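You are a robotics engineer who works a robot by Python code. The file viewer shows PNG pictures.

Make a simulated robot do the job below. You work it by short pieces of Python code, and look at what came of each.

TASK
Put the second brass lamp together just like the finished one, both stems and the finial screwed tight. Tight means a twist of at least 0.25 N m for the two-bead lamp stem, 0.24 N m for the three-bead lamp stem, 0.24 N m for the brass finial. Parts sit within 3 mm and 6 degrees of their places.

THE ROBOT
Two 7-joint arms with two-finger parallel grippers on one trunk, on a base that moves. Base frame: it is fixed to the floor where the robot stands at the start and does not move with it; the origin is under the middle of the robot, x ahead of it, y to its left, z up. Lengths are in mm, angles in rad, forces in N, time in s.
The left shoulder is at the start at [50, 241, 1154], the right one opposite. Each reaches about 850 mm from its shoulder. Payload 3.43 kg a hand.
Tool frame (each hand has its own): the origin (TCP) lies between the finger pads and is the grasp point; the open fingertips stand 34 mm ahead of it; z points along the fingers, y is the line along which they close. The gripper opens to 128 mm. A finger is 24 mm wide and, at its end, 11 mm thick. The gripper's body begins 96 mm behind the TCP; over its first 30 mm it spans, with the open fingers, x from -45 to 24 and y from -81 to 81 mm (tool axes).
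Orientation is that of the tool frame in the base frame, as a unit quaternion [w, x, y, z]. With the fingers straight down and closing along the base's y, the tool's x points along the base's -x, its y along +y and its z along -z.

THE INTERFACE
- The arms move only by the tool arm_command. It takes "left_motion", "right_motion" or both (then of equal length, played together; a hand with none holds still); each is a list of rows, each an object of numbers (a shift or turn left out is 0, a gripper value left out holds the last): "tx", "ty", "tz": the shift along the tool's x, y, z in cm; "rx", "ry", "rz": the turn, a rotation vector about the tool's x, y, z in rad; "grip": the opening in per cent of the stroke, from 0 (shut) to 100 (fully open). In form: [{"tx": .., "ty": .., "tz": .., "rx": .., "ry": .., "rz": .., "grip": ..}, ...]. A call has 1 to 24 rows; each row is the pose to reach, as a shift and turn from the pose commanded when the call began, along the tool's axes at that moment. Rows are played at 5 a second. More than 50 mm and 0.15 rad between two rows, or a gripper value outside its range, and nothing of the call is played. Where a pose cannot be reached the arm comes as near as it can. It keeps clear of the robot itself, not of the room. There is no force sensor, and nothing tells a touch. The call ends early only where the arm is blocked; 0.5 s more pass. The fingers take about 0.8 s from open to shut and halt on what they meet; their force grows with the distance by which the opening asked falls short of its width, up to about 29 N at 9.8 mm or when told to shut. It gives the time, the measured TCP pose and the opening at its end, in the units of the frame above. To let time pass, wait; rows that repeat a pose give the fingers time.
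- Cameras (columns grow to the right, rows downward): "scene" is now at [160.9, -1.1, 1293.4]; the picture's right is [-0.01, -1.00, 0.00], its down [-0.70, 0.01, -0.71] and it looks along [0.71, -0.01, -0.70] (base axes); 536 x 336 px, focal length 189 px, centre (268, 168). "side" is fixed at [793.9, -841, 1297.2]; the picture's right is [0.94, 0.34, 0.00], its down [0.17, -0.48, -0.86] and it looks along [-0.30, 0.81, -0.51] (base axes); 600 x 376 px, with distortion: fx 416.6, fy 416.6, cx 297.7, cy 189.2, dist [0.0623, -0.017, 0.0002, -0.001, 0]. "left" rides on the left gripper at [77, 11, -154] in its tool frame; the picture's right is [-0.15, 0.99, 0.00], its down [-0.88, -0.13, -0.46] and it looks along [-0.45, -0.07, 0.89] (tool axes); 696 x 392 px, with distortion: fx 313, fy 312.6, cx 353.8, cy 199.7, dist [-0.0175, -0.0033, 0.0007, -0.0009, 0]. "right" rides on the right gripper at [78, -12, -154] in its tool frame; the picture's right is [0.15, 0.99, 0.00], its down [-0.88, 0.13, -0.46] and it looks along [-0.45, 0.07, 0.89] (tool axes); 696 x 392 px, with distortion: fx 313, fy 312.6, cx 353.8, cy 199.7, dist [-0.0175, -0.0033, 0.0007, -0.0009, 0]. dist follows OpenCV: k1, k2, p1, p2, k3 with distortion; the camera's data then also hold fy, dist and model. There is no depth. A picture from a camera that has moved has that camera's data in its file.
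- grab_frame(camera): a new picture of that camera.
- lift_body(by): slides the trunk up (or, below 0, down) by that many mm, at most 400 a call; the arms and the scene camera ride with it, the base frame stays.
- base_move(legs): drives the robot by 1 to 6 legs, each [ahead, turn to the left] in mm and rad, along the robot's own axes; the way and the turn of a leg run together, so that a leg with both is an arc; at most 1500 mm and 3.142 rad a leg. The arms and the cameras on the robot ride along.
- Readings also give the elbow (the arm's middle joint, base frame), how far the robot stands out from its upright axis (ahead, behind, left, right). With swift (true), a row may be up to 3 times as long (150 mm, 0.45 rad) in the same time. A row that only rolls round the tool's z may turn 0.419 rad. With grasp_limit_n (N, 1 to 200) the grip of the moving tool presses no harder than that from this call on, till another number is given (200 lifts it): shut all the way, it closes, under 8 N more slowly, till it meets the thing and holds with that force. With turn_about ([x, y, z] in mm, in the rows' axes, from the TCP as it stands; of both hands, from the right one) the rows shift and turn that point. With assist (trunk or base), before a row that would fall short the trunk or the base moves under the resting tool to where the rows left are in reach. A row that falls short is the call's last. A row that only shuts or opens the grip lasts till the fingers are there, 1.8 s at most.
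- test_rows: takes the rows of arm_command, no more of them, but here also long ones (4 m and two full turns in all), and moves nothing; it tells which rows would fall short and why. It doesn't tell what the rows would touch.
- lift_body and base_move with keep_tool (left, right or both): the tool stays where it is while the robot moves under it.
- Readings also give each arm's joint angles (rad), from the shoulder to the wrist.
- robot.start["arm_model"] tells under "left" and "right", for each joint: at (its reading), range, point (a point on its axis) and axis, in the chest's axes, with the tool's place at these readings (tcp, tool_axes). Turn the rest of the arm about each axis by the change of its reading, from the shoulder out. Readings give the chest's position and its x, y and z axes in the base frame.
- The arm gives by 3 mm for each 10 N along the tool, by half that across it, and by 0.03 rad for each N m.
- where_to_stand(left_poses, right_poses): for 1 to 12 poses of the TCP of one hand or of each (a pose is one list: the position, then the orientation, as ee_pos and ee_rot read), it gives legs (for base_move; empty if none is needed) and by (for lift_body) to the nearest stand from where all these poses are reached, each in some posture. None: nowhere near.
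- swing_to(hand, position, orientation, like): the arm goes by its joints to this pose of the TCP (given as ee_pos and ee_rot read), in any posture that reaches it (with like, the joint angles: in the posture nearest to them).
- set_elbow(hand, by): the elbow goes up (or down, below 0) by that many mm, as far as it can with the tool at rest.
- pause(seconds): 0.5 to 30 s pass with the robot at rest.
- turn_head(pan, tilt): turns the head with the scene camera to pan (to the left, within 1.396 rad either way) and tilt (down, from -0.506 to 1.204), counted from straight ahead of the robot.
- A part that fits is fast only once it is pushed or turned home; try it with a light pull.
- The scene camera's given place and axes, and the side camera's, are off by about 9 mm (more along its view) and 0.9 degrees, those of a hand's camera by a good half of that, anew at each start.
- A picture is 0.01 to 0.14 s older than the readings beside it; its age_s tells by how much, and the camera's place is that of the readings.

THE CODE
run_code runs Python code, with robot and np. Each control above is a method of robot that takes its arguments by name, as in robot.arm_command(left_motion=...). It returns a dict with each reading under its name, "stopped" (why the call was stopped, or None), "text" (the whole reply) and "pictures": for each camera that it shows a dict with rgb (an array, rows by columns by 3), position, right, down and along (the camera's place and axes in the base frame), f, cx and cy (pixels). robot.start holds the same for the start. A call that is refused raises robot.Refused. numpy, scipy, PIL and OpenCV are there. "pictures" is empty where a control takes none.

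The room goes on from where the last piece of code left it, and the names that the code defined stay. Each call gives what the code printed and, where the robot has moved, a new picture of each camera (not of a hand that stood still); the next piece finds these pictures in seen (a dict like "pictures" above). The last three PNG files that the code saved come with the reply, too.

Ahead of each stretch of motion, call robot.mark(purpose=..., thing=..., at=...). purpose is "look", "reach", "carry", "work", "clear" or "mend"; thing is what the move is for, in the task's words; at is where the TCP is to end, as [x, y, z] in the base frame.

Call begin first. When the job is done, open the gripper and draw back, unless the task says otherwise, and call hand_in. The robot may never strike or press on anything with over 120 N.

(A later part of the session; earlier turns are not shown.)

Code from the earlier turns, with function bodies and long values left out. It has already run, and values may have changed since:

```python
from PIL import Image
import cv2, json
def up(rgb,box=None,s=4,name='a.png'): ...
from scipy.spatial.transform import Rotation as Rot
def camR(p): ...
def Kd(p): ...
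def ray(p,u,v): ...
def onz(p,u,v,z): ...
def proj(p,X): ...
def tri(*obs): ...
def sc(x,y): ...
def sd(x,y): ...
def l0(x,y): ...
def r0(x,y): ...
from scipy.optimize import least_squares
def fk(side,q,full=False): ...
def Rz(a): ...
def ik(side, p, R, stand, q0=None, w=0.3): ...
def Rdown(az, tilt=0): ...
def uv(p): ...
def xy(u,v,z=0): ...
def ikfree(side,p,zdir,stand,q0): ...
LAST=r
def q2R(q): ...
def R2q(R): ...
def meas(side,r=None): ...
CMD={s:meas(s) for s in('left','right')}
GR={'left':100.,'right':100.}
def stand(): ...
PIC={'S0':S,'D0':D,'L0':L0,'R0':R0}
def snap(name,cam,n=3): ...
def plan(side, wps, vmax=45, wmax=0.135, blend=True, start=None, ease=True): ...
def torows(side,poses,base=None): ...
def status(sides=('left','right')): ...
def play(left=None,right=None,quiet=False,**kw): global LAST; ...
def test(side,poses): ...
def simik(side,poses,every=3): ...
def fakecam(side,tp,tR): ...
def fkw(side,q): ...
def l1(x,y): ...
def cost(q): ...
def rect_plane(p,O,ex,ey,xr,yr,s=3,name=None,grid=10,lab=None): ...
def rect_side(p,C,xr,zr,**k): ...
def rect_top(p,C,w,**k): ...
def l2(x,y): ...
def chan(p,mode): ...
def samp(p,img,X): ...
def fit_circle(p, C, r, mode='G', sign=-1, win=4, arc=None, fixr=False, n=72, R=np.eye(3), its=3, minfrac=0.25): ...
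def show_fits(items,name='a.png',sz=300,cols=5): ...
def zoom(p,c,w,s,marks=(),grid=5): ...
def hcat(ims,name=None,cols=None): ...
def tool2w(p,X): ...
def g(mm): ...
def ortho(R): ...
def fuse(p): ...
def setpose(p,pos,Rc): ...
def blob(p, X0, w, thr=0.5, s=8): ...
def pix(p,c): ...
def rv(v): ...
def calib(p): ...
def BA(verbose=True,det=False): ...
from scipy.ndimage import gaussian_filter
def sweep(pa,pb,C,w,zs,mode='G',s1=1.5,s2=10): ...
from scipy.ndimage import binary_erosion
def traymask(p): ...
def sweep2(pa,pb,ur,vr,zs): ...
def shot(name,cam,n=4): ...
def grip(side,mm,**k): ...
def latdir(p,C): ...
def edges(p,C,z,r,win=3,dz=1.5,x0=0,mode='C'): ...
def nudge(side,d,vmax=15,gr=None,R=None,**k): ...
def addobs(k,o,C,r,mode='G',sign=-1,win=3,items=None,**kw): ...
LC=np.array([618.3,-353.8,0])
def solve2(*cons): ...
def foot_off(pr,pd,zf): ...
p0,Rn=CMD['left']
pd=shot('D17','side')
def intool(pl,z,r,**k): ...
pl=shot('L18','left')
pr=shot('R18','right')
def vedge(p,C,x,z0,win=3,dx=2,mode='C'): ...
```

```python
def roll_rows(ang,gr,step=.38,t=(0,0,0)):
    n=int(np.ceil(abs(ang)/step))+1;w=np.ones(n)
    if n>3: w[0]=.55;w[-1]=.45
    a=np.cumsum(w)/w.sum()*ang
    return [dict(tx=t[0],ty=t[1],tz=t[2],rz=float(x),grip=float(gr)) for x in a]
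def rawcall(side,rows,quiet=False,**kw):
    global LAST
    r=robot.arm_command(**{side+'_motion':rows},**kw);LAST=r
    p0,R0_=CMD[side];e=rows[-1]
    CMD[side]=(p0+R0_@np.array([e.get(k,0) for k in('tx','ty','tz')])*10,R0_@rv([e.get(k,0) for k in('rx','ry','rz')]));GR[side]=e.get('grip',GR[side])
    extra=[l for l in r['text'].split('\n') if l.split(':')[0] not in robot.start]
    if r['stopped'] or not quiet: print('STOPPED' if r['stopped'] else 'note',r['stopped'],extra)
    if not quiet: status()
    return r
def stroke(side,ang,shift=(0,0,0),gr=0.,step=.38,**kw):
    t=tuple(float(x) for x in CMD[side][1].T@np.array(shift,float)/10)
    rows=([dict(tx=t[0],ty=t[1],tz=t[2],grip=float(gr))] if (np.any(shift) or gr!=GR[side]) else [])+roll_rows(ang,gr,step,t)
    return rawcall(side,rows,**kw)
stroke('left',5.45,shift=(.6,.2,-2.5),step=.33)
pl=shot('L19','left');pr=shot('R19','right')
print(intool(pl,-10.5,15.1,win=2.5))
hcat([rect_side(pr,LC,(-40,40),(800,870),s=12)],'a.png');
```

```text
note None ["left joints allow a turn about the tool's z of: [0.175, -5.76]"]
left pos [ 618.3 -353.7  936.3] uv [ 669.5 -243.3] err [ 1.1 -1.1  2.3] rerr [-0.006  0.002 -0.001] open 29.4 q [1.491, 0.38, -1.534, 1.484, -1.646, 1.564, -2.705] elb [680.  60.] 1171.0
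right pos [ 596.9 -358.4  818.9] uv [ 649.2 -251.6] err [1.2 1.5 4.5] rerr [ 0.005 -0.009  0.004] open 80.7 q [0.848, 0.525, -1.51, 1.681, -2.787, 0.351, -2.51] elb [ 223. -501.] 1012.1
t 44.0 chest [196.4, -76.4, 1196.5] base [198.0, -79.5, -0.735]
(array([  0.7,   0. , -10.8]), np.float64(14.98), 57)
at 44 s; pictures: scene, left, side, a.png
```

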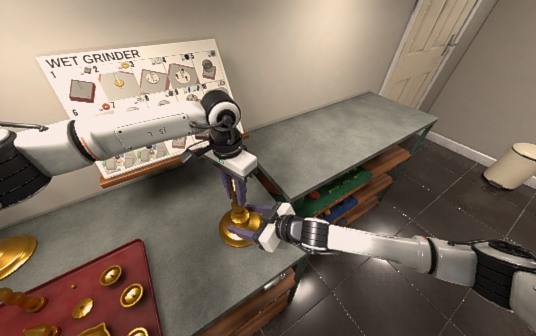

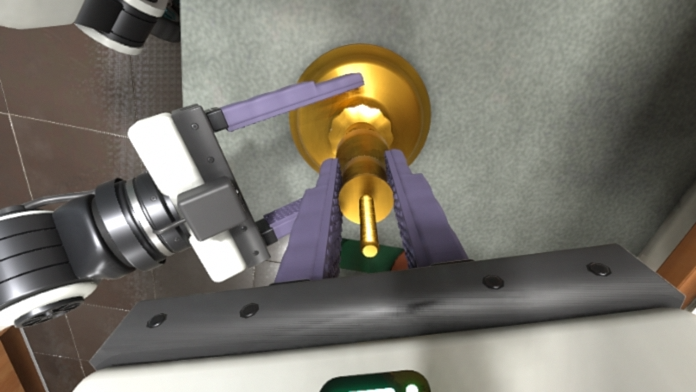

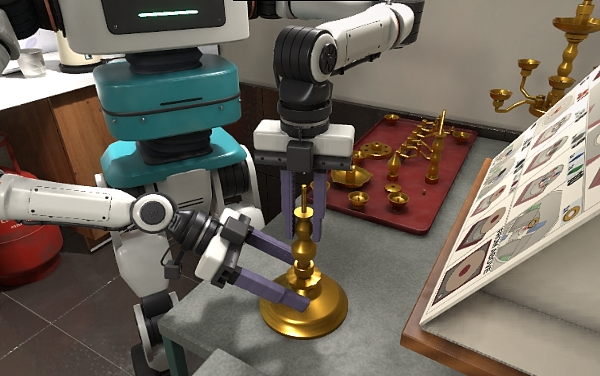

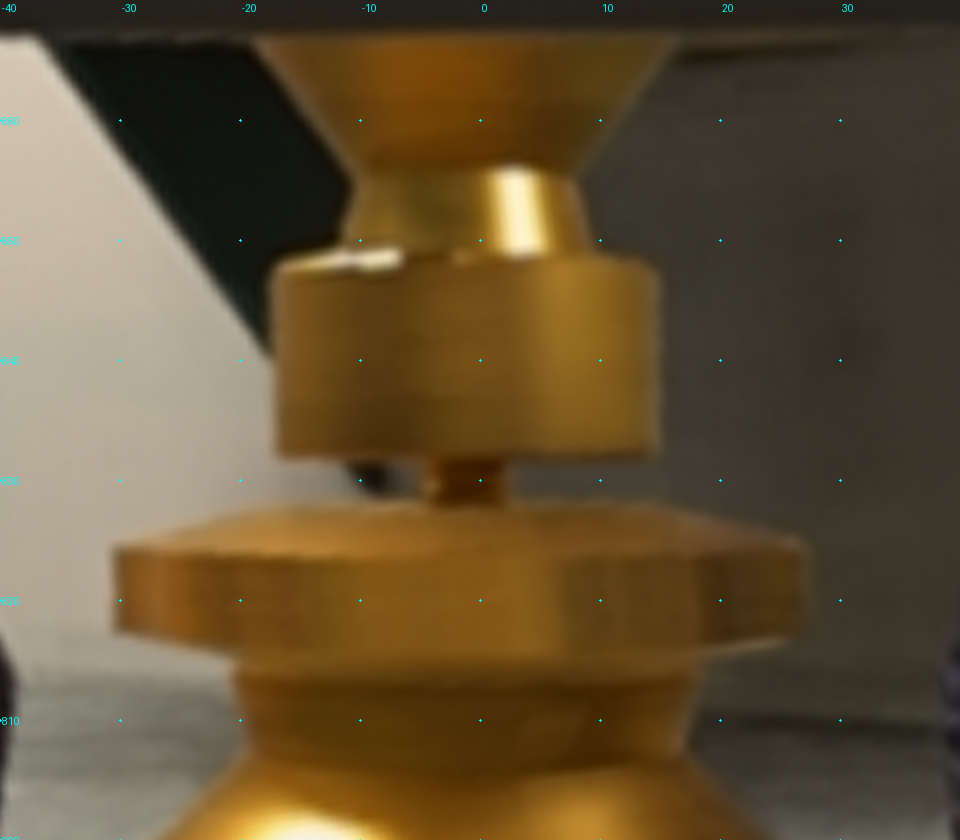

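```python
def back(side,ang,mm,shift=(0,0,0),**k):
    t=tuple(float(x) for x in CMD[side][1].T@np.array(shift,float)/10)
    rows=[dict(grip=g(mm))]+([dict(tx=t[0],ty=t[1],tz=t[2],rz=-.1,grip=g(mm))] if np.any(shift) else [])
    rr=roll_rows(-ang+(.1 if np.any(shift) else 0),g(mm),.40,t)
    if np.any(shift):
        for x in rr: x['rz']-=.1
    return rawcall(side,rows+rr,**k)
back('left',5.55,39,shift=(.4,-.5,0))
pl=shot('L20','left');pr=shot('R20','right')
f=fit_circle(pl,[618.5,-354,947.3],15.1,'G',win=2.5);print(f['C'],f['r'],f['n'],'tcp',pl['best'][0],'in tool',(pl['best'][1].T@(f['C']-pl['best'][0])).round(2))
print(vedge(pr,LC,-11,832),vedge(pr,LC,-11,828,win=1.5))
show_fits([(pl,f,'')],sz=500)
```

```text
note None ["left joints allow a turn about the tool's z of: [5.76, -0.175]"]
left pos [ 615.7 -352.7  932.9] uv [ 666.7 -242.8] err [-1.9  0.4 -1.1] rerr [0.    0.    0.001] open 39.1 q [1.374, 0.36, -1.363, 1.48, -1.768, 1.688, 2.836] elb [673.  57.] 1136.5
right pos [ 596.9 -358.5  819. ] uv [ 649.2 -251.7] err [1.2 1.4 4.6] rerr [ 0.005 -0.009  0.004] open 80.7 q [0.855, 0.531, -1.51, 1.691, -2.78, 0.36, -2.508] elb [ 224. -503.] 1011.1
t 48.1 chest [196.5, -77.5, 1191.9] base [197.9, -79.5, -0.735]
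[ 618.6 -353.1  947.3] 14.960935006725155 43 tcp [ 616.8 -353.3  933.3] in tool [  1.1   1.5 -14. ]
829.0 828.5
at 48 s; pictures: scene, left, side, a.png
```

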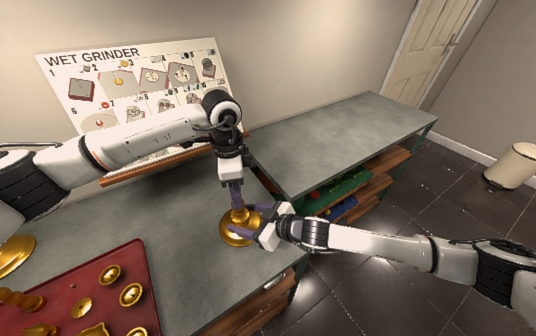

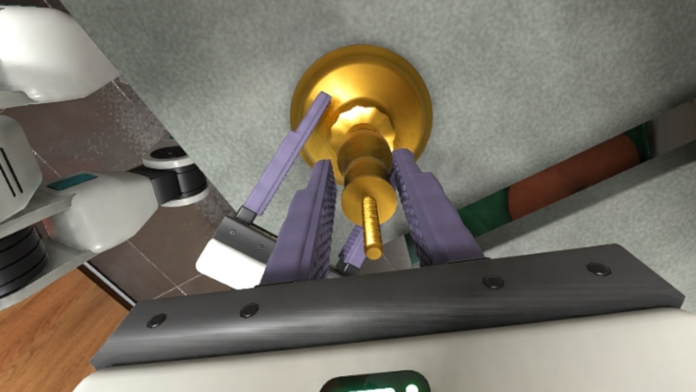

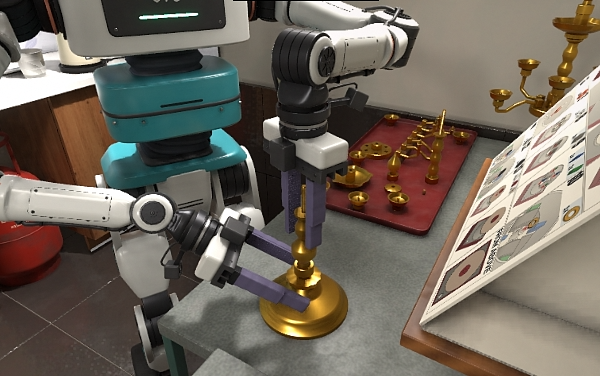

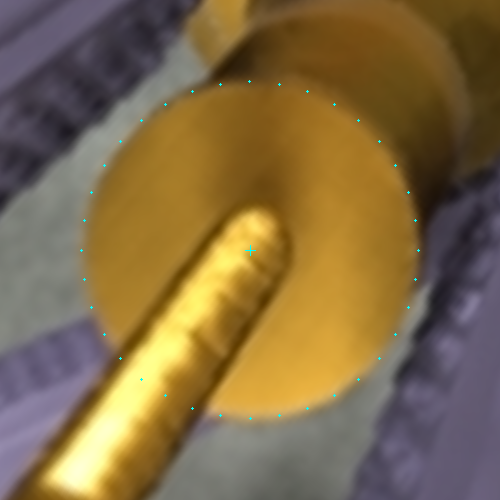

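```python
def grip_stroke(side,ang,pre=(0,0,0),feed=1.1,step=.38,gr=0.,**kw):
    R0_=CMD[side][1];t=R0_.T@np.array(pre,float)/10;rows=[]
    if np.any(pre): rows.append(dict(tx=float(t[0]),ty=float(t[1]),tz=float(t[2]),grip=GR[side]))
    rows.append(dict(tx=float(t[0]),ty=float(t[1]),tz=float(t[2]),grip=float(gr)))
    t2=(float(t[0]),float(t[1]),float(t[2]+feed/10))
    rows.append(dict(tx=t2[0],ty=t2[1],tz=t2[2],rz=.12,grip=float(gr)))
    rr=roll_rows(ang-.12,gr,step,t2)
    for x in rr: x['rz']+=.12
    return rawcall(side,rows+rr,**kw)
def gap(pr):
    e=latdir(pr,LC);zs=np.arange(822,840,.1);x0=edges(pr,LC,811,18.8,2.5,dz=1)[0];out=[]
    for x in(-13,13):
        X=LC+(x0+x+np.linspace(-1.5,1.5,5))[:,None,None]*e+zs[None,:,None]*np.array([0,0,1.])
        v=samp(pr,chan(pr,'S'),X)[0].mean(0);t=(v.max()+v.min())/2;out.append(round((v<t).sum()*.1,1))
    return out
print('gap before',gap(PIC['R19']),gap(PIC['R18']))
grip_stroke('left',5.55,pre=(1.2,-.2,.8))
pl=shot('L21','left');pr=shot('R21','right');print('gap',gap(pr))
hcat([rect_side(pr,LC,(-40,40),(800,870),s=12)],'a.png');
```

```text
gap before [np.float64(4.8), np.float64(3.9)] [np.float64(6.0), np.float64(5.0)]
note None ["left joints allow a turn about the tool's z of: [0.175, -5.76]"]
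left pos [ 618.1 -353.4  932.6] uv [ 669.2 -243. ] err [-0.7 -0.1 -1.1] rerr [ 0.003  0.    -0.001] open 29.0 q [1.497, 0.374, -1.538, 1.473, -1.637, 1.571, -2.71] elb [678.  56.] 1173.3
right pos [ 596.7 -358.4  819. ] uv [ 649.  -251.6] err [1.  1.5 4.6] rerr [ 0.005 -0.009  0.004] open 80.7 q [0.855, 0.531, -1.51, 1.691, -2.78, 0.36, -2.508] elb [ 224. -503.] 1011.1
t 52.7 chest [196.3, -77.3, 1191.9] base [197.9, -79.4, -0.735]
gap [np.float64(3.8), np.float64(3.1)]
at 53 s; pictures: scene, left, side, a.png
```

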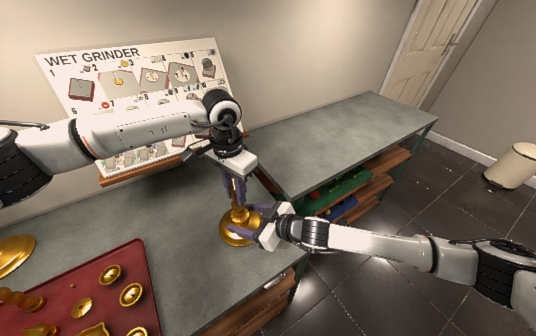

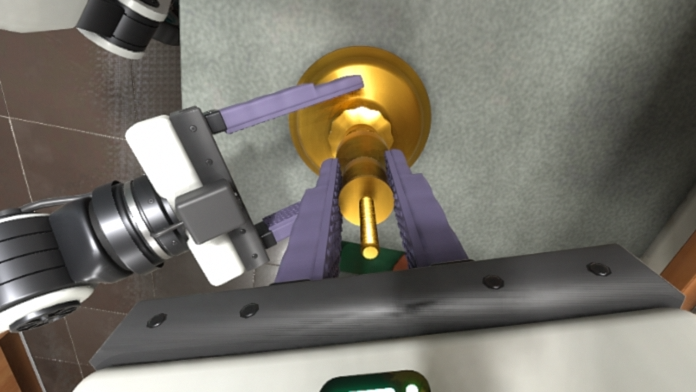

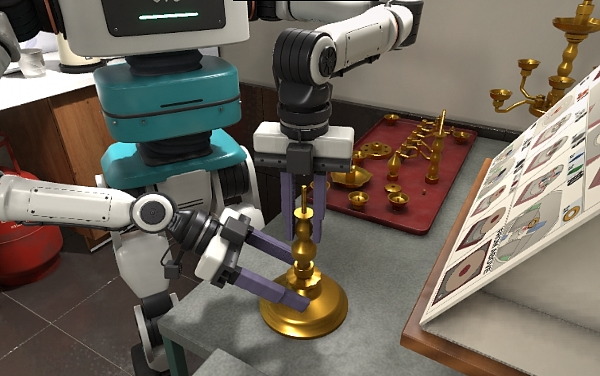

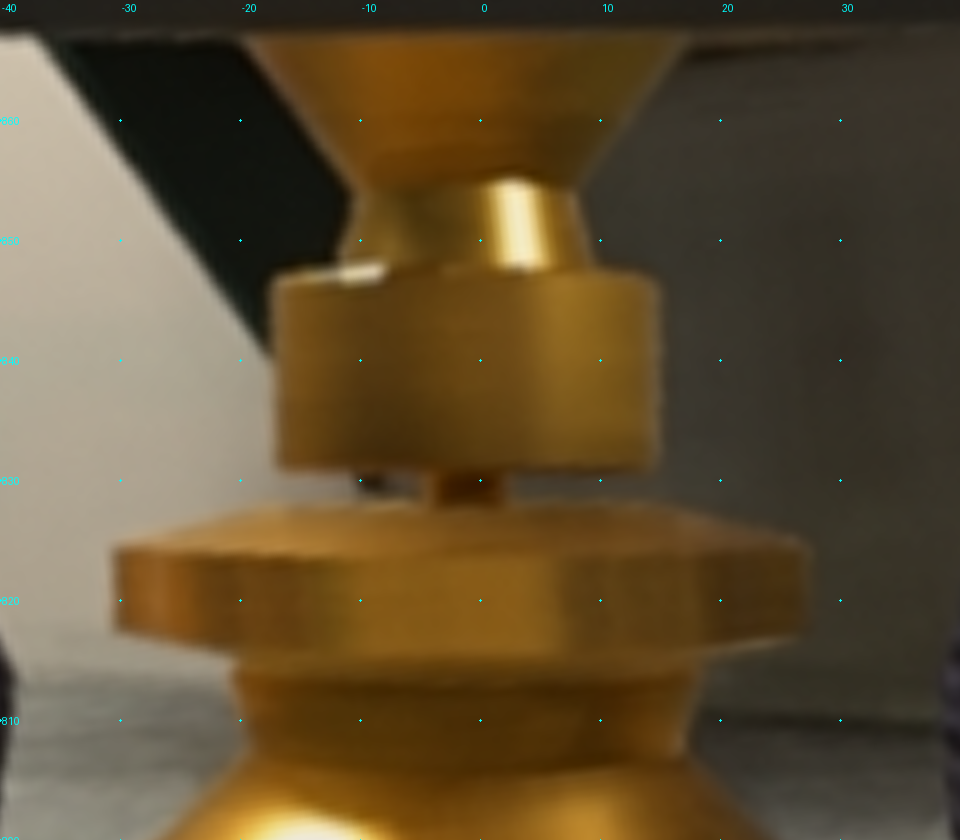

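```python
zfl=946.2
for i in range(2):
    back('left',5.5,39,quiet=True)
    pl=shot('Lb','left')
    f=fit_circle(pl,[618.5,-353.7,zfl],15.1,'G',win=2.5);d=(f['C']-pl['best'][0])*[1,1,0];print('offset',d,f['r'],f['n'],LAST['left_joint angles'][6])
    if np.linalg.norm(d)>3: break
    grip_stroke('left',5.5,pre=d*.6 if np.linalg.norm(d)>1.2 else (0,0,0),grasp_limit_n=20)
    zfl-=1.1
    pr=shot('R22','right');print('gap',gap(pr))
hcat([rect_side(pr,LC,(-40,40),(800,870),s=12)],'a.png');
```

```text
offset [0.9 0.2 0. ] 14.830153132205734 48 2.786
note None ["left joints allow a turn about the tool's z of: [0.175, -5.76]"]
left pos [ 617.5 -353.7  931.6] uv [ 668.7 -243.4] err [-1.3 -0.4 -1. ] rerr [-0.004  0.001 -0.001] open 29.6 q [1.492, 0.375, -1.541, 1.477, -1.642, 1.562, -2.707] elb [678.  57.] 1170.6
right pos [ 597.1 -358.4  818.9] uv [ 649.4 -251.5] err [1.4 1.5 4.5] rerr [ 0.004 -0.01   0.002] open 80.8 q [0.852, 0.529, -1.51, 1.686, -2.784, 0.356, -2.508] elb [ 223. -503.] 1009.0
t 61.5 chest [196.7, -75.2, 1193.2] base [198.0, -79.4, -0.735]
gap [np.float64(3.1), np.float64(2.4)]
offset [0.9 0.1 0. ] 14.876780296017447 48 2.784
note None ["left joints allow a turn about the tool's z of: [0.175, -5.76]"]
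left pos [ 617.9 -353.1  930.7] uv [ 669.  -242.8] err [-0.9  0.2 -0.8] rerr [ 0.    -0.003  0.001] open 29.2 q [1.492, 0.374, -1.548, 1.475, -1.642, 1.56, -2.704] elb [677.  56.] 1174.1
right pos [ 596.8 -358.4  819. ] uv [ 649.1 -251.6] err [1.1 1.5 4.6] rerr [ 0.004 -0.01   0.002] open 80.7 q [0.852, 0.527, -1.51, 1.686, -2.784, 0.354, -2.508] elb [ 224. -502.] 1013.4
t 70.1 chest [196.4, -75.2, 1193.6] base [197.9, -79.4, -0.735]
gap [np.float64(4.9), np.float64(1.8)]
at 70 s; pictures: scene, side, a.png
```

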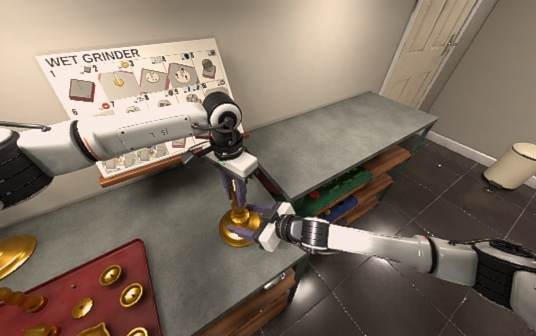

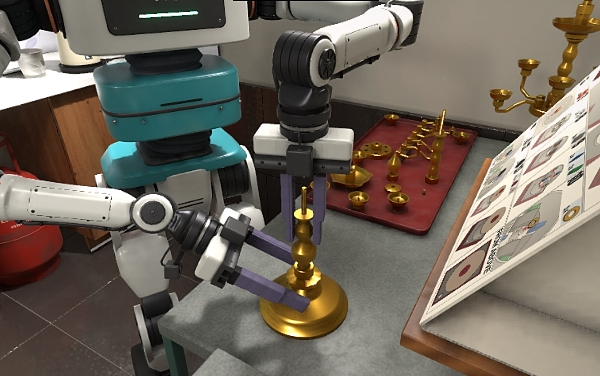

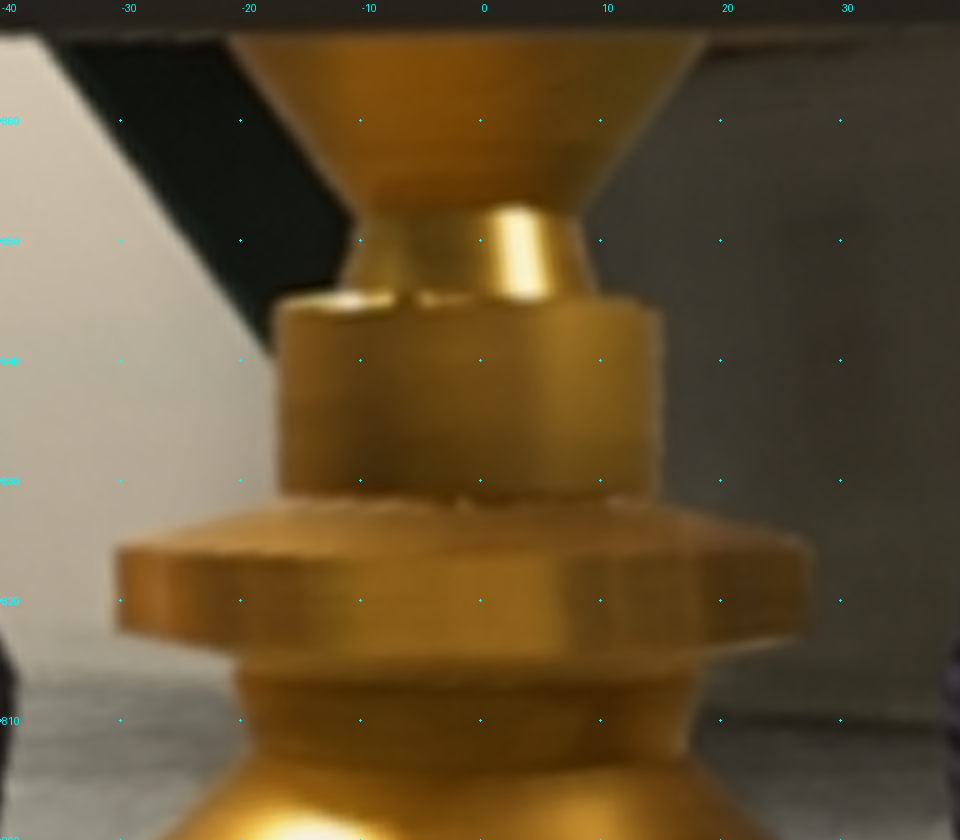

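```python
def lag(side='left'):
    p,R=meas(side);return round(float(Rot.from_matrix(R@CMD[side][1].T).as_rotvec()[2]),4)
back('left',5.0,39,quiet=True)
pl=shot('Lb','left')
f=fit_circle(pl,[618.5,-353.7,zfl],15.1,'G',win=2.5);d=(f['C']-pl['best'][0])*[1,1,0];print('offset',d,f['r'],f['n'],LAST['left_joint angles'][6],lag())
grip_stroke('left',1.9,pre=d*.6 if np.linalg.norm(d)>1.2 else (0,0,0),feed=.3,step=.3)
print('lag',lag(),lag('right'))
pl=shot('L23','left');pr=shot('R23','right')
hcat([rect_side(pr,LC,(-80,80),(740,870),s=7)],'a.png');
```

```text
offset [0.6 0.9 0. ] 15.923913174885453 36 2.286 0.0023
note None ["left joints allow a turn about the tool's z of: [3.316, -2.618]"]
left pos [ 617.3 -352.7  931.4] uv [ 668.3 -242.5] err [-1.5  0.6  0.2] rerr [ 0.003  0.    -0.005] open 29.2 q [1.452, 0.372, -1.478, 1.475, -1.684, 1.613, 0.386] elb [677.  56.] 1158.8
right pos [ 596.8 -358.6  818.9] uv [ 649.1 -251.8] err [1.1 1.3 4.5] rerr [ 0.006 -0.009  0.003] open 80.8 q [0.859, 0.531, -1.51, 1.695, -2.779, 0.361, -2.508] elb [ 223. -505.] 1011.4
t 76.9 chest [197.4, -75.7, 1191.4] base [197.9, -79.5, -0.735]
lag -0.0052 0.0027
at 77 s; pictures: scene, left, side, a.png
```

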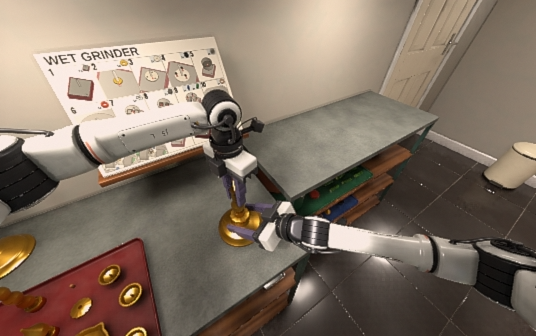

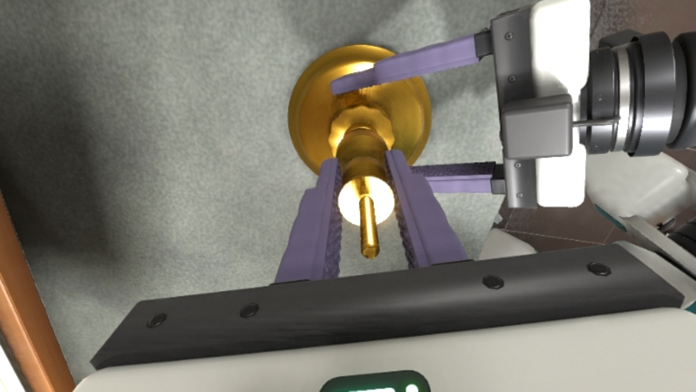

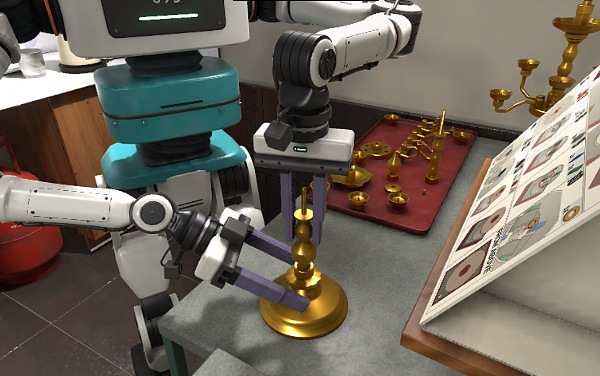

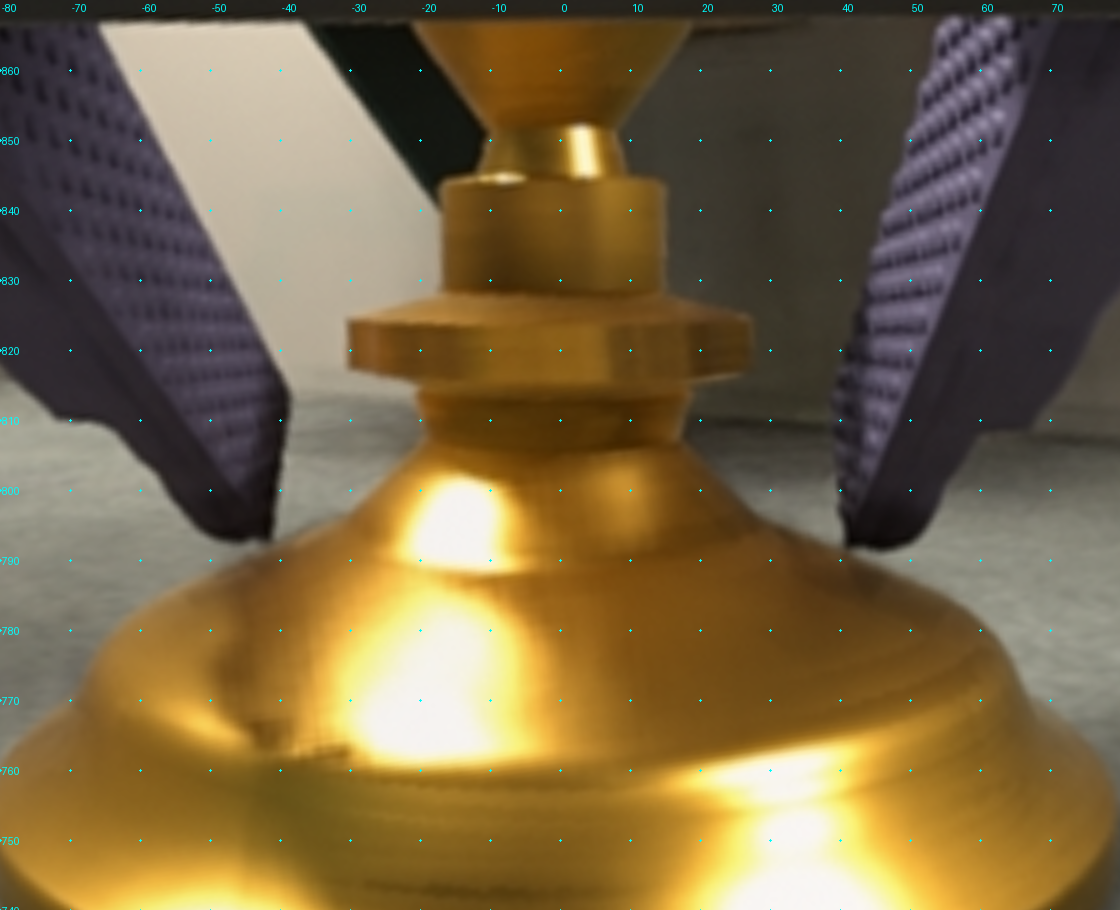

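```python
seqs=[PIC['L23']]
for i in range(3):
    stroke('left',.9,step=.25,quiet=True)
    print('lag',lag(),lag('right'),LAST['left_joint angles'],LAST['left_opening'],LAST['left_ee_pos'])
    seqs.append(shot('Lt%d'%i,'left'))
    if lag()>.008: break
pr=shot('R24','right')
hcat([zoom(p,(366,212),48,7,grid=0) for p in seqs],'b.png',2)
hcat([rect_side(pr,LC,(-80,80),(740,870),s=7)],'a.png');
```

```text
lag -0.0044 0.0027 [1.466, 0.377, -1.499, 1.478, -1.669, 1.592, -0.513] 29.2 [617.5, -352.8, 931.2]
lag 0.0048 0.0044 [1.48, 0.375, -1.52, 1.475, -1.653, 1.58, -1.405] 29.6 [617.4, -353.0, 931.3]
lag 0.002 0.0044 [1.494, 0.374, -1.538, 1.471, -1.641, 1.571, -2.306] 29.7 [617.5, -353.1, 931.6]
at 81 s; pictures: scene, left, side, b.png, a.png
```

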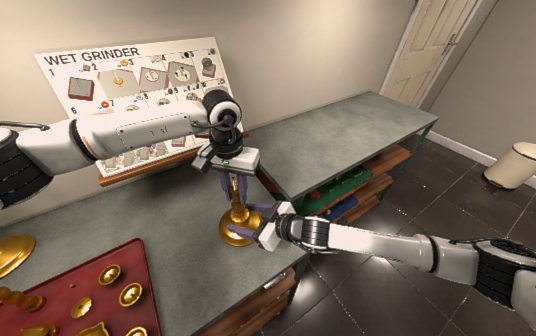

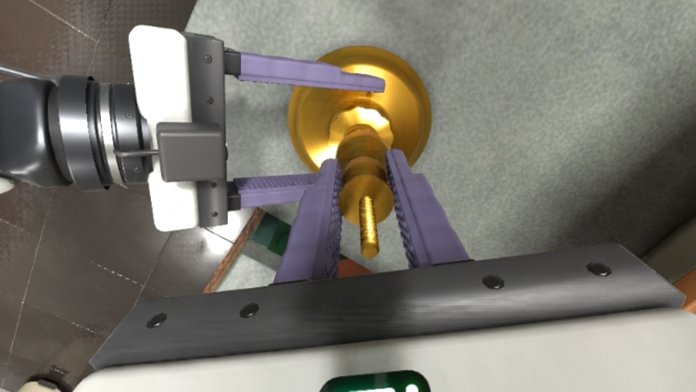

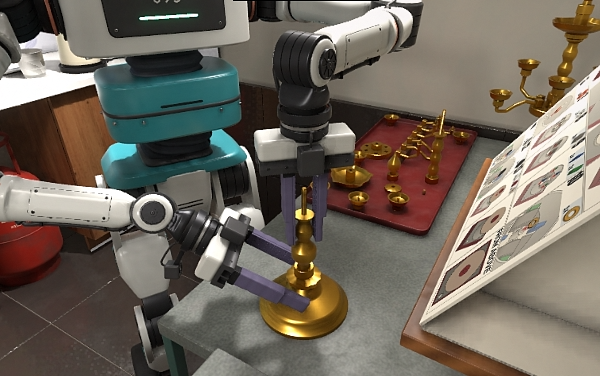

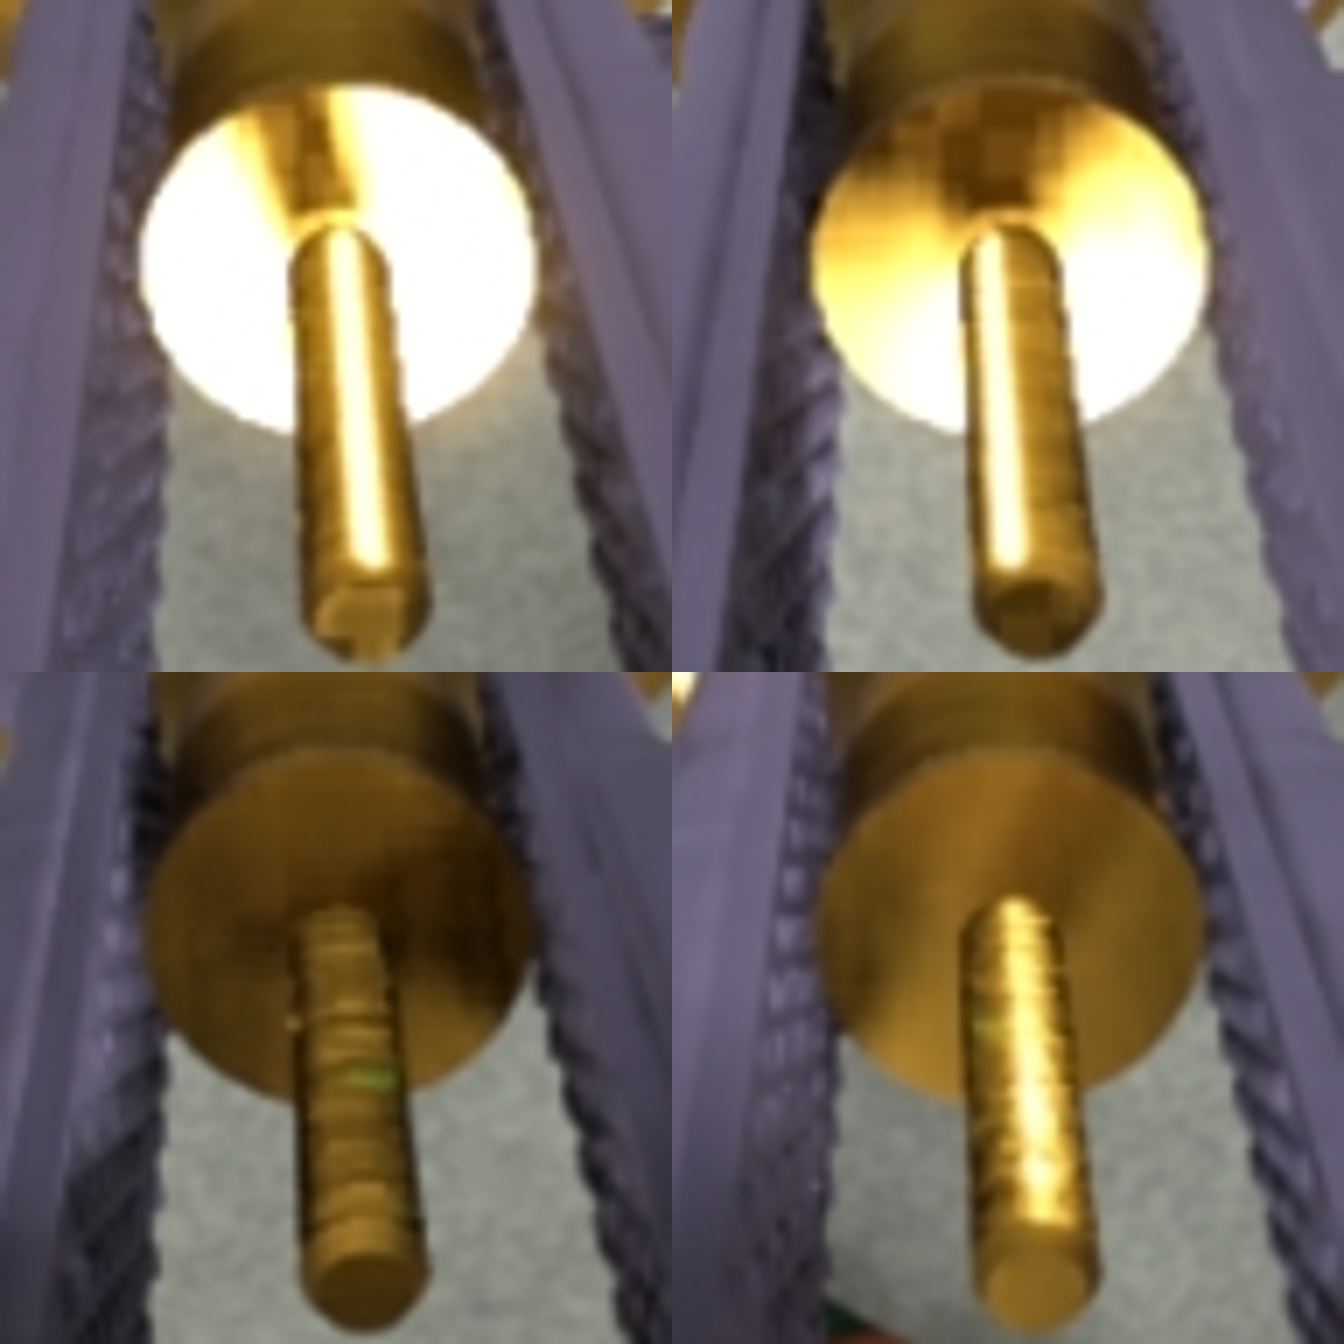

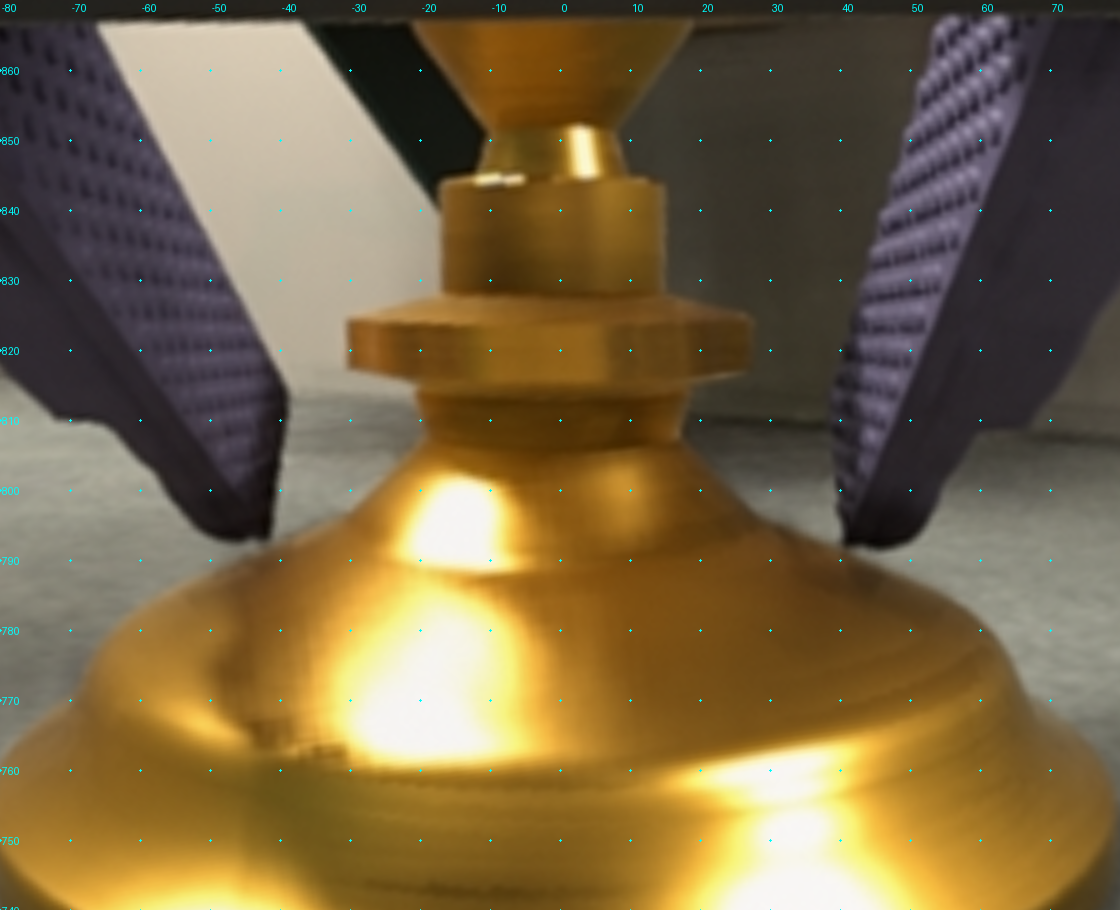

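```python
def yaw_change(pa,pb,z=759):
    # rotation about vertical of camera b relative to a, from background features
    ga=cv2.cvtColor(pa['rgb'],cv2.COLOR_RGB2GRAY);gb=cv2.cvtColor(pb['rgb'],cv2.COLOR_RGB2GRAY)
    m=np.zeros_like(ga);m[8:235,8:-8]=255;m[130:,215:520]=0
    a=pa['rgb'].astype(float);tbl=(np.abs(a[...,0]-a[...,1])<14)&(a[...,1]>a[...,2]+2)&(a[...,1]>70);m[~binary_erosion(tbl,iterations=8)]=0
    ga2=np.clip(128+4*(gaussian_filter(ga.astype(float),.8)-gaussian_filter(ga.astype(float),4)),0,255).astype(np.uint8);gb2=np.clip(128+4*(gaussian_filter(gb.astype(float),.8)-gaussian_filter(gb.astype(float),4)),0,255).astype(np.uint8)
    p0=cv2.goodFeaturesToTrack(ga2,400,.02,6,mask=m);p1,st,_=cv2.calcOpticalFlowPyrLK(ga2,gb2,p0,None,winSize=(17,17),maxLevel=2)
    p0=p0[st[:,0]==1,0];p1=p1[st[:,0]==1,0]
    X=np.array([onz(pa,*q,z) for q in p0]);c0=pa['position'];R0_=camR(pa);tp=pa['best'][0]
    def f(x):
        Rr=rv(x[3:]);q=dict(pa);setpose(q,tp+Rr@(c0-tp)+x[:3],Rr@R0_);return np.r_[((proj(q,X)-p1)/.1).ravel(),x[:3]/3,x[3:]/.01]
    s=least_squares(f,np.zeros(6),loss='cauchy',x_scale=[1,1,1,.003,.003,.003])
    with np.printoptions(precision=4): print('pts',len(X),'shift',s.x[:3].round(2),'rot',s.x[3:],'med',np.median(np.abs(s.fun))*.1)
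    return s.x[5]
pa=shot('La','left',6)
grip('left',39,quiet=True)
pb=shot('Lb','left',6)
dy=yaw_change(pa,pb);print('twist at rest',-dy/.03,lag(),LAST['left_joint angles'])
```

```text
note None ["left joints allow a turn about the tool's z of: [0.698, -5.236]"]
pts 400 shift [-0.39  0.16 -0.76] rot [ 0.     -0.0002 -0.0023] med 0.024069499750837053
twist at rest 0.07716804592635149 0.002 [1.492, 0.374, -1.538, 1.475, -1.642, 1.569, -2.306]
at 82 s; pictures: scene, left, side
```

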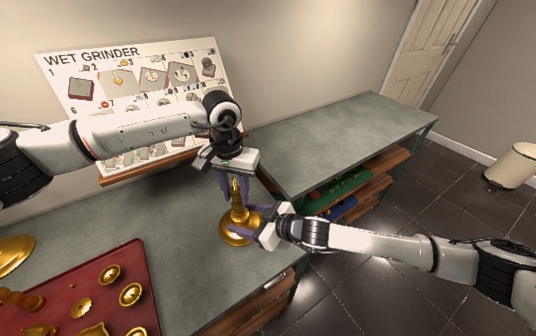

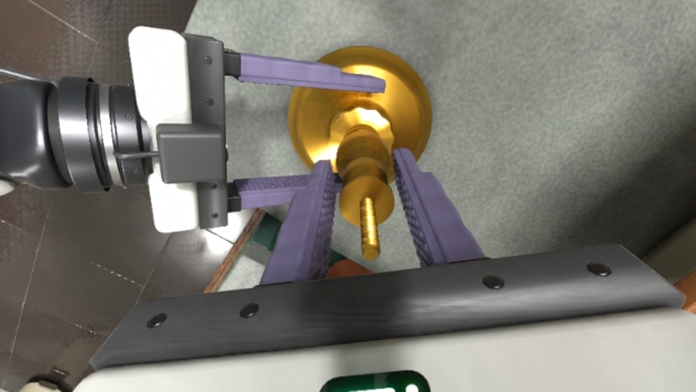

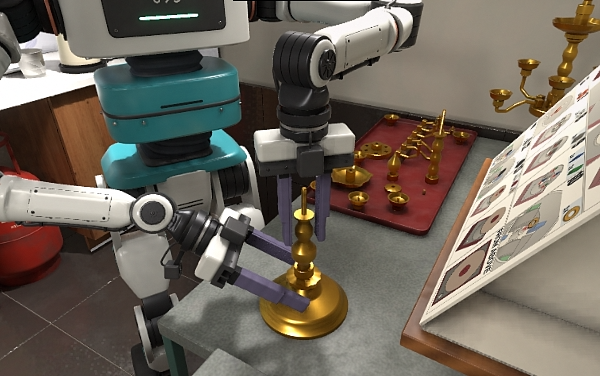

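```python
def stem_z(pr,zr=(853,864),ref=(808,826)):
    # vertical position of the bead's lower cone relative to the disc, from silhouette widths
    x0=edges(pr,LC,811,18.8,2.5,dz=1)[0];e=latdir(pr,LC);out=[]
    ws=[edges(pr,LC,z,10+(z-853)*.72,3,dz=.3,x0=x0)[1] for z in np.arange(855,863.1,1)]
    a,b=np.polyfit(np.arange(855,863.1,1),ws,1);zc=(14-np.mean(ws))/.72+859
    zd=np.mean([vedge(pr,LC,x0+x,824,win=1.6,dx=1.5) for x in(-24,-20,20,24)])
    zl=np.mean([vedge(pr,LC,x0+x,816.5,win=1.6,dx=1) for x in(-26,-23,23,26)])
    return round(zc,2),round(zd,2),round(zl,2),round(zc-(zd+zl)/2,2),round(a,2)
shot('R25','right',8)
for k in('R19','R21','R22','R23','R24','R25'): print(k,stem_z(PIC[k]))
def enh(p,C,w,s):
    I=np.array(rect_top(p,C,w,s=s,grid=0)).astype(float)[...,:2].mean(2);I=np.log(I+10);I=gaussian_filter(I,s*.15)-gaussian_filter(I,s*1.2)
    return Image.fromarray(np.clip(128+I*2500,0,255).astype(np.uint8)).convert('RGB')
hcat([enh(PIC[k],[618.5,-353.5,943.3],20,12) for k in('L21','L23','Lt0','Lt1','La','Lb')],'a.png',3);
```

```text
R19 (np.float64(861.38), np.float64(824.0), np.float64(816.52), np.float64(41.12), np.float64(0.76))
R21 (np.float64(860.71), np.float64(824.08), np.float64(816.6), np.float64(40.37), np.float64(0.83))
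R22 (np.float64(858.12), np.float64(824.08), np.float64(816.62), np.float64(37.77), np.float64(0.82))
R23 (np.float64(857.58), np.float64(824.05), np.float64(816.55), np.float64(37.28), np.float64(0.77))
R24 (np.float64(857.61), np.float64(824.1), np.float64(816.62), np.float64(37.25), np.float64(0.79))
R25 (np.float64(857.3), np.float64(824.03), np.float64(816.52), np.float64(37.02), np.float64(0.73))
at 82 s; pictures: a.png
```

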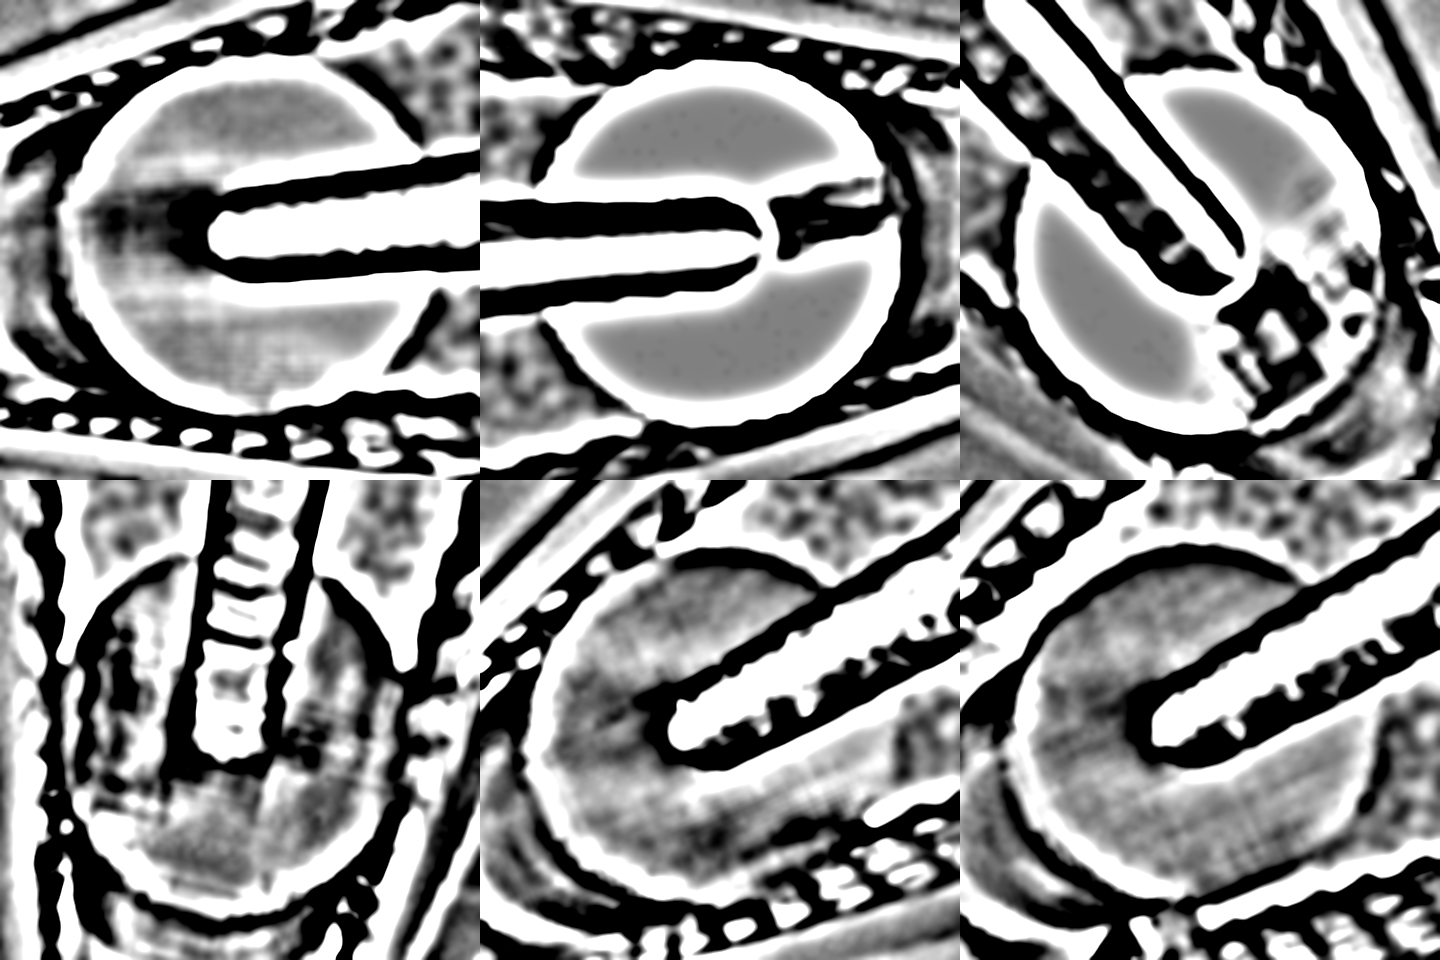

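```python
p0,Rn=CMD['left']
Rb=Rn@rv([0,0,-2.4])
ps=plan('left',[(p0+[0.3,-0.2,-4],Rn@rv([0,0,-.4]),g(50)),(p0+[0.6,-0.4,-28],Rn@rv([0,0,-1.2]),None)],vmax=30,wmax=.145,ease=False)
t=Rn.T@(ps[-1][0]-p0)/10
rows=torows('left',ps)+[dict(tx=float(t[0]),ty=float(t[1]),tz=float(t[2]),rz=x,grip=g(50)) for x in(-1.55,-1.9,-2.25,-2.4)]
rawcall('left',rows)
pl=shot('Lb','left')
f=fit_circle(pl,[618.5,-353.7,943.3],15.1,'G',win=2.5);d=(f['C']-pl['best'][0])*[1,1,0];print('offset',d,f['r'],f['n'],lag())
up(pl['rgb'],(250,50,480,300),4,'a.png')
```

```text
note None ["left joints allow a turn about the tool's z of: [2.967, -2.967]"]
left pos [ 617.9 -352.8  902.7] uv [ 668.9 -242.5] err [-1.5  0.9 -0.5] rerr [-0.002 -0.001  0.   ] open 50.7 q [1.393, 0.368, -1.496, 1.463, -1.738, 1.564, 0.084] elb [677.  59.] 1144.4
right pos [ 596.9 -358.4  818.9] uv [ 649.2 -251.6] err [1.2 1.5 4.5] rerr [ 0.004 -0.01   0.002] open 80.7 q [0.85, 0.527, -1.51, 1.684, -2.786, 0.354, -2.508] elb [ 223. -503.] 1014.6
t 84.5 chest [197.0, -75.7, 1195.1] base [198.0, -79.4, -0.735]
offset [-0.4 -0.8  0. ] 14.992390965223997 65 0.0003
at 85 s; pictures: scene, left, side, a.png
```

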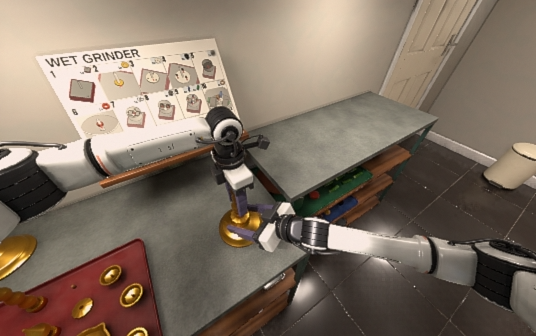

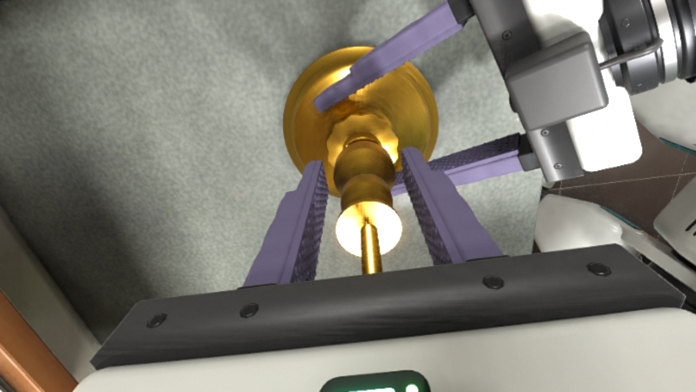

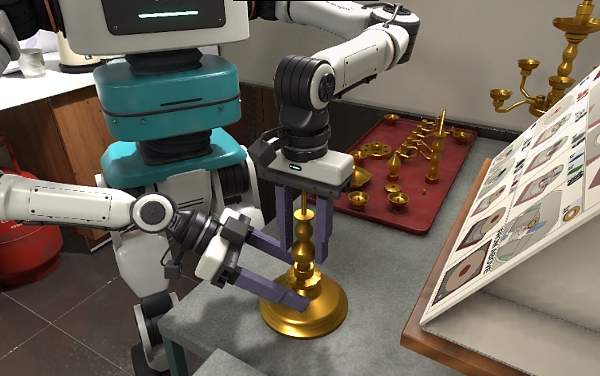

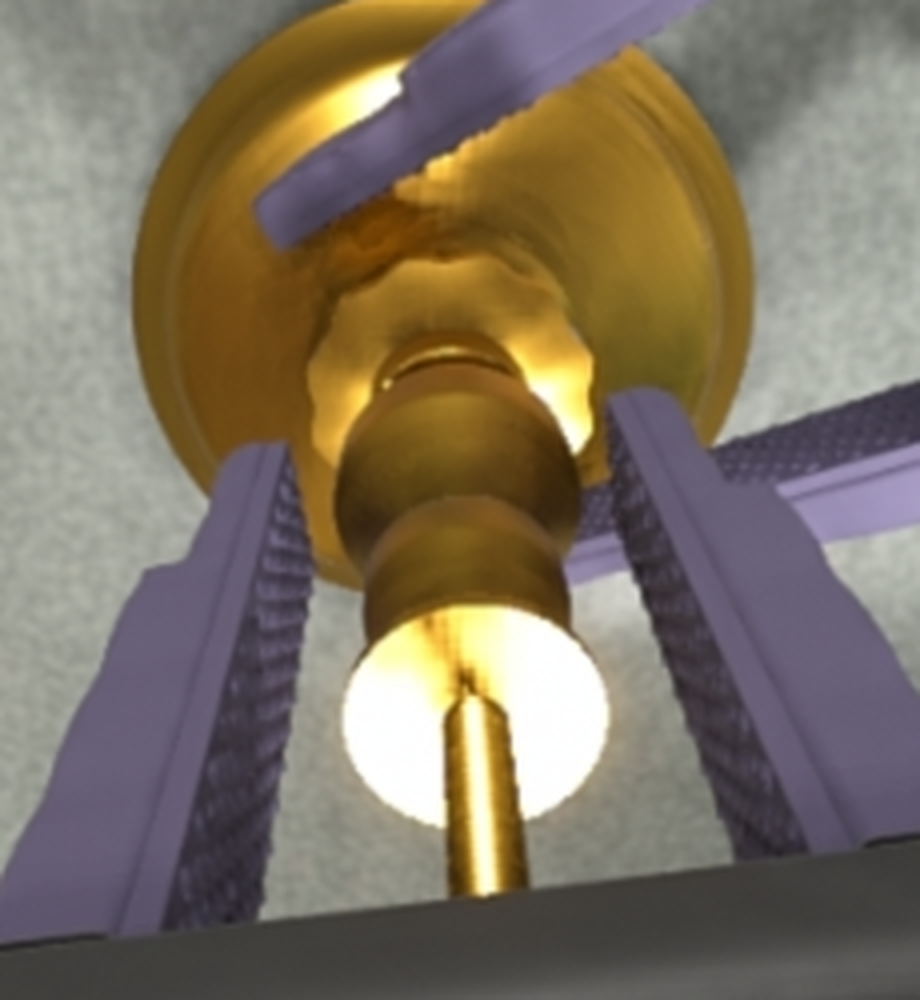

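```python
grip('left',0,quiet=True,grasp_limit_n=200)
print('closed',lag(),LAST['left_joint angles'],LAST['left_opening'])
pr0=shot('R26','right',6)
for a in(.4,.5):
    stroke('left',a,step=.2,quiet=True)
    print('lag',lag(),lag('right'),LAST['left_joint angles'],LAST['left_opening'],LAST['left_ee_pos'])
pa=shot('La','left',6);pr=shot('R27','right',6)
print(stem_z(pr0),stem_z(pr))
hcat([rect_side(pr0,LC,(-80,80),(740,870),s=5),rect_side(pr,LC,(-80,80),(740,870),s=5)],'a.png');
```

```text
note None ["left joints allow a turn about the tool's z of: [2.967, -2.967]"]
closed 0.0003 [1.393, 0.37, -1.494, 1.464, -1.738, 1.562, 0.082] 38.9
lag 0.0113 0.0034 [1.401, 0.372, -1.508, 1.461, -1.723, 1.55, -0.309] 39.0 [617.8, -352.8, 902.9]
lag 0.0209 0.0034 [1.417, 0.368, -1.529, 1.459, -1.709, 1.543, -0.796] 39.2 [617.8, -352.8, 902.9]
(np.float64(857.39), np.float64(823.87), np.float64(816.42), np.float64(37.24), np.float64(0.8)) (np.float64(857.1), np.float64(823.82), np.float64(816.45), np.float64(36.96), np.float64(0.73))
at 88 s; pictures: scene, left, side, a.png
```

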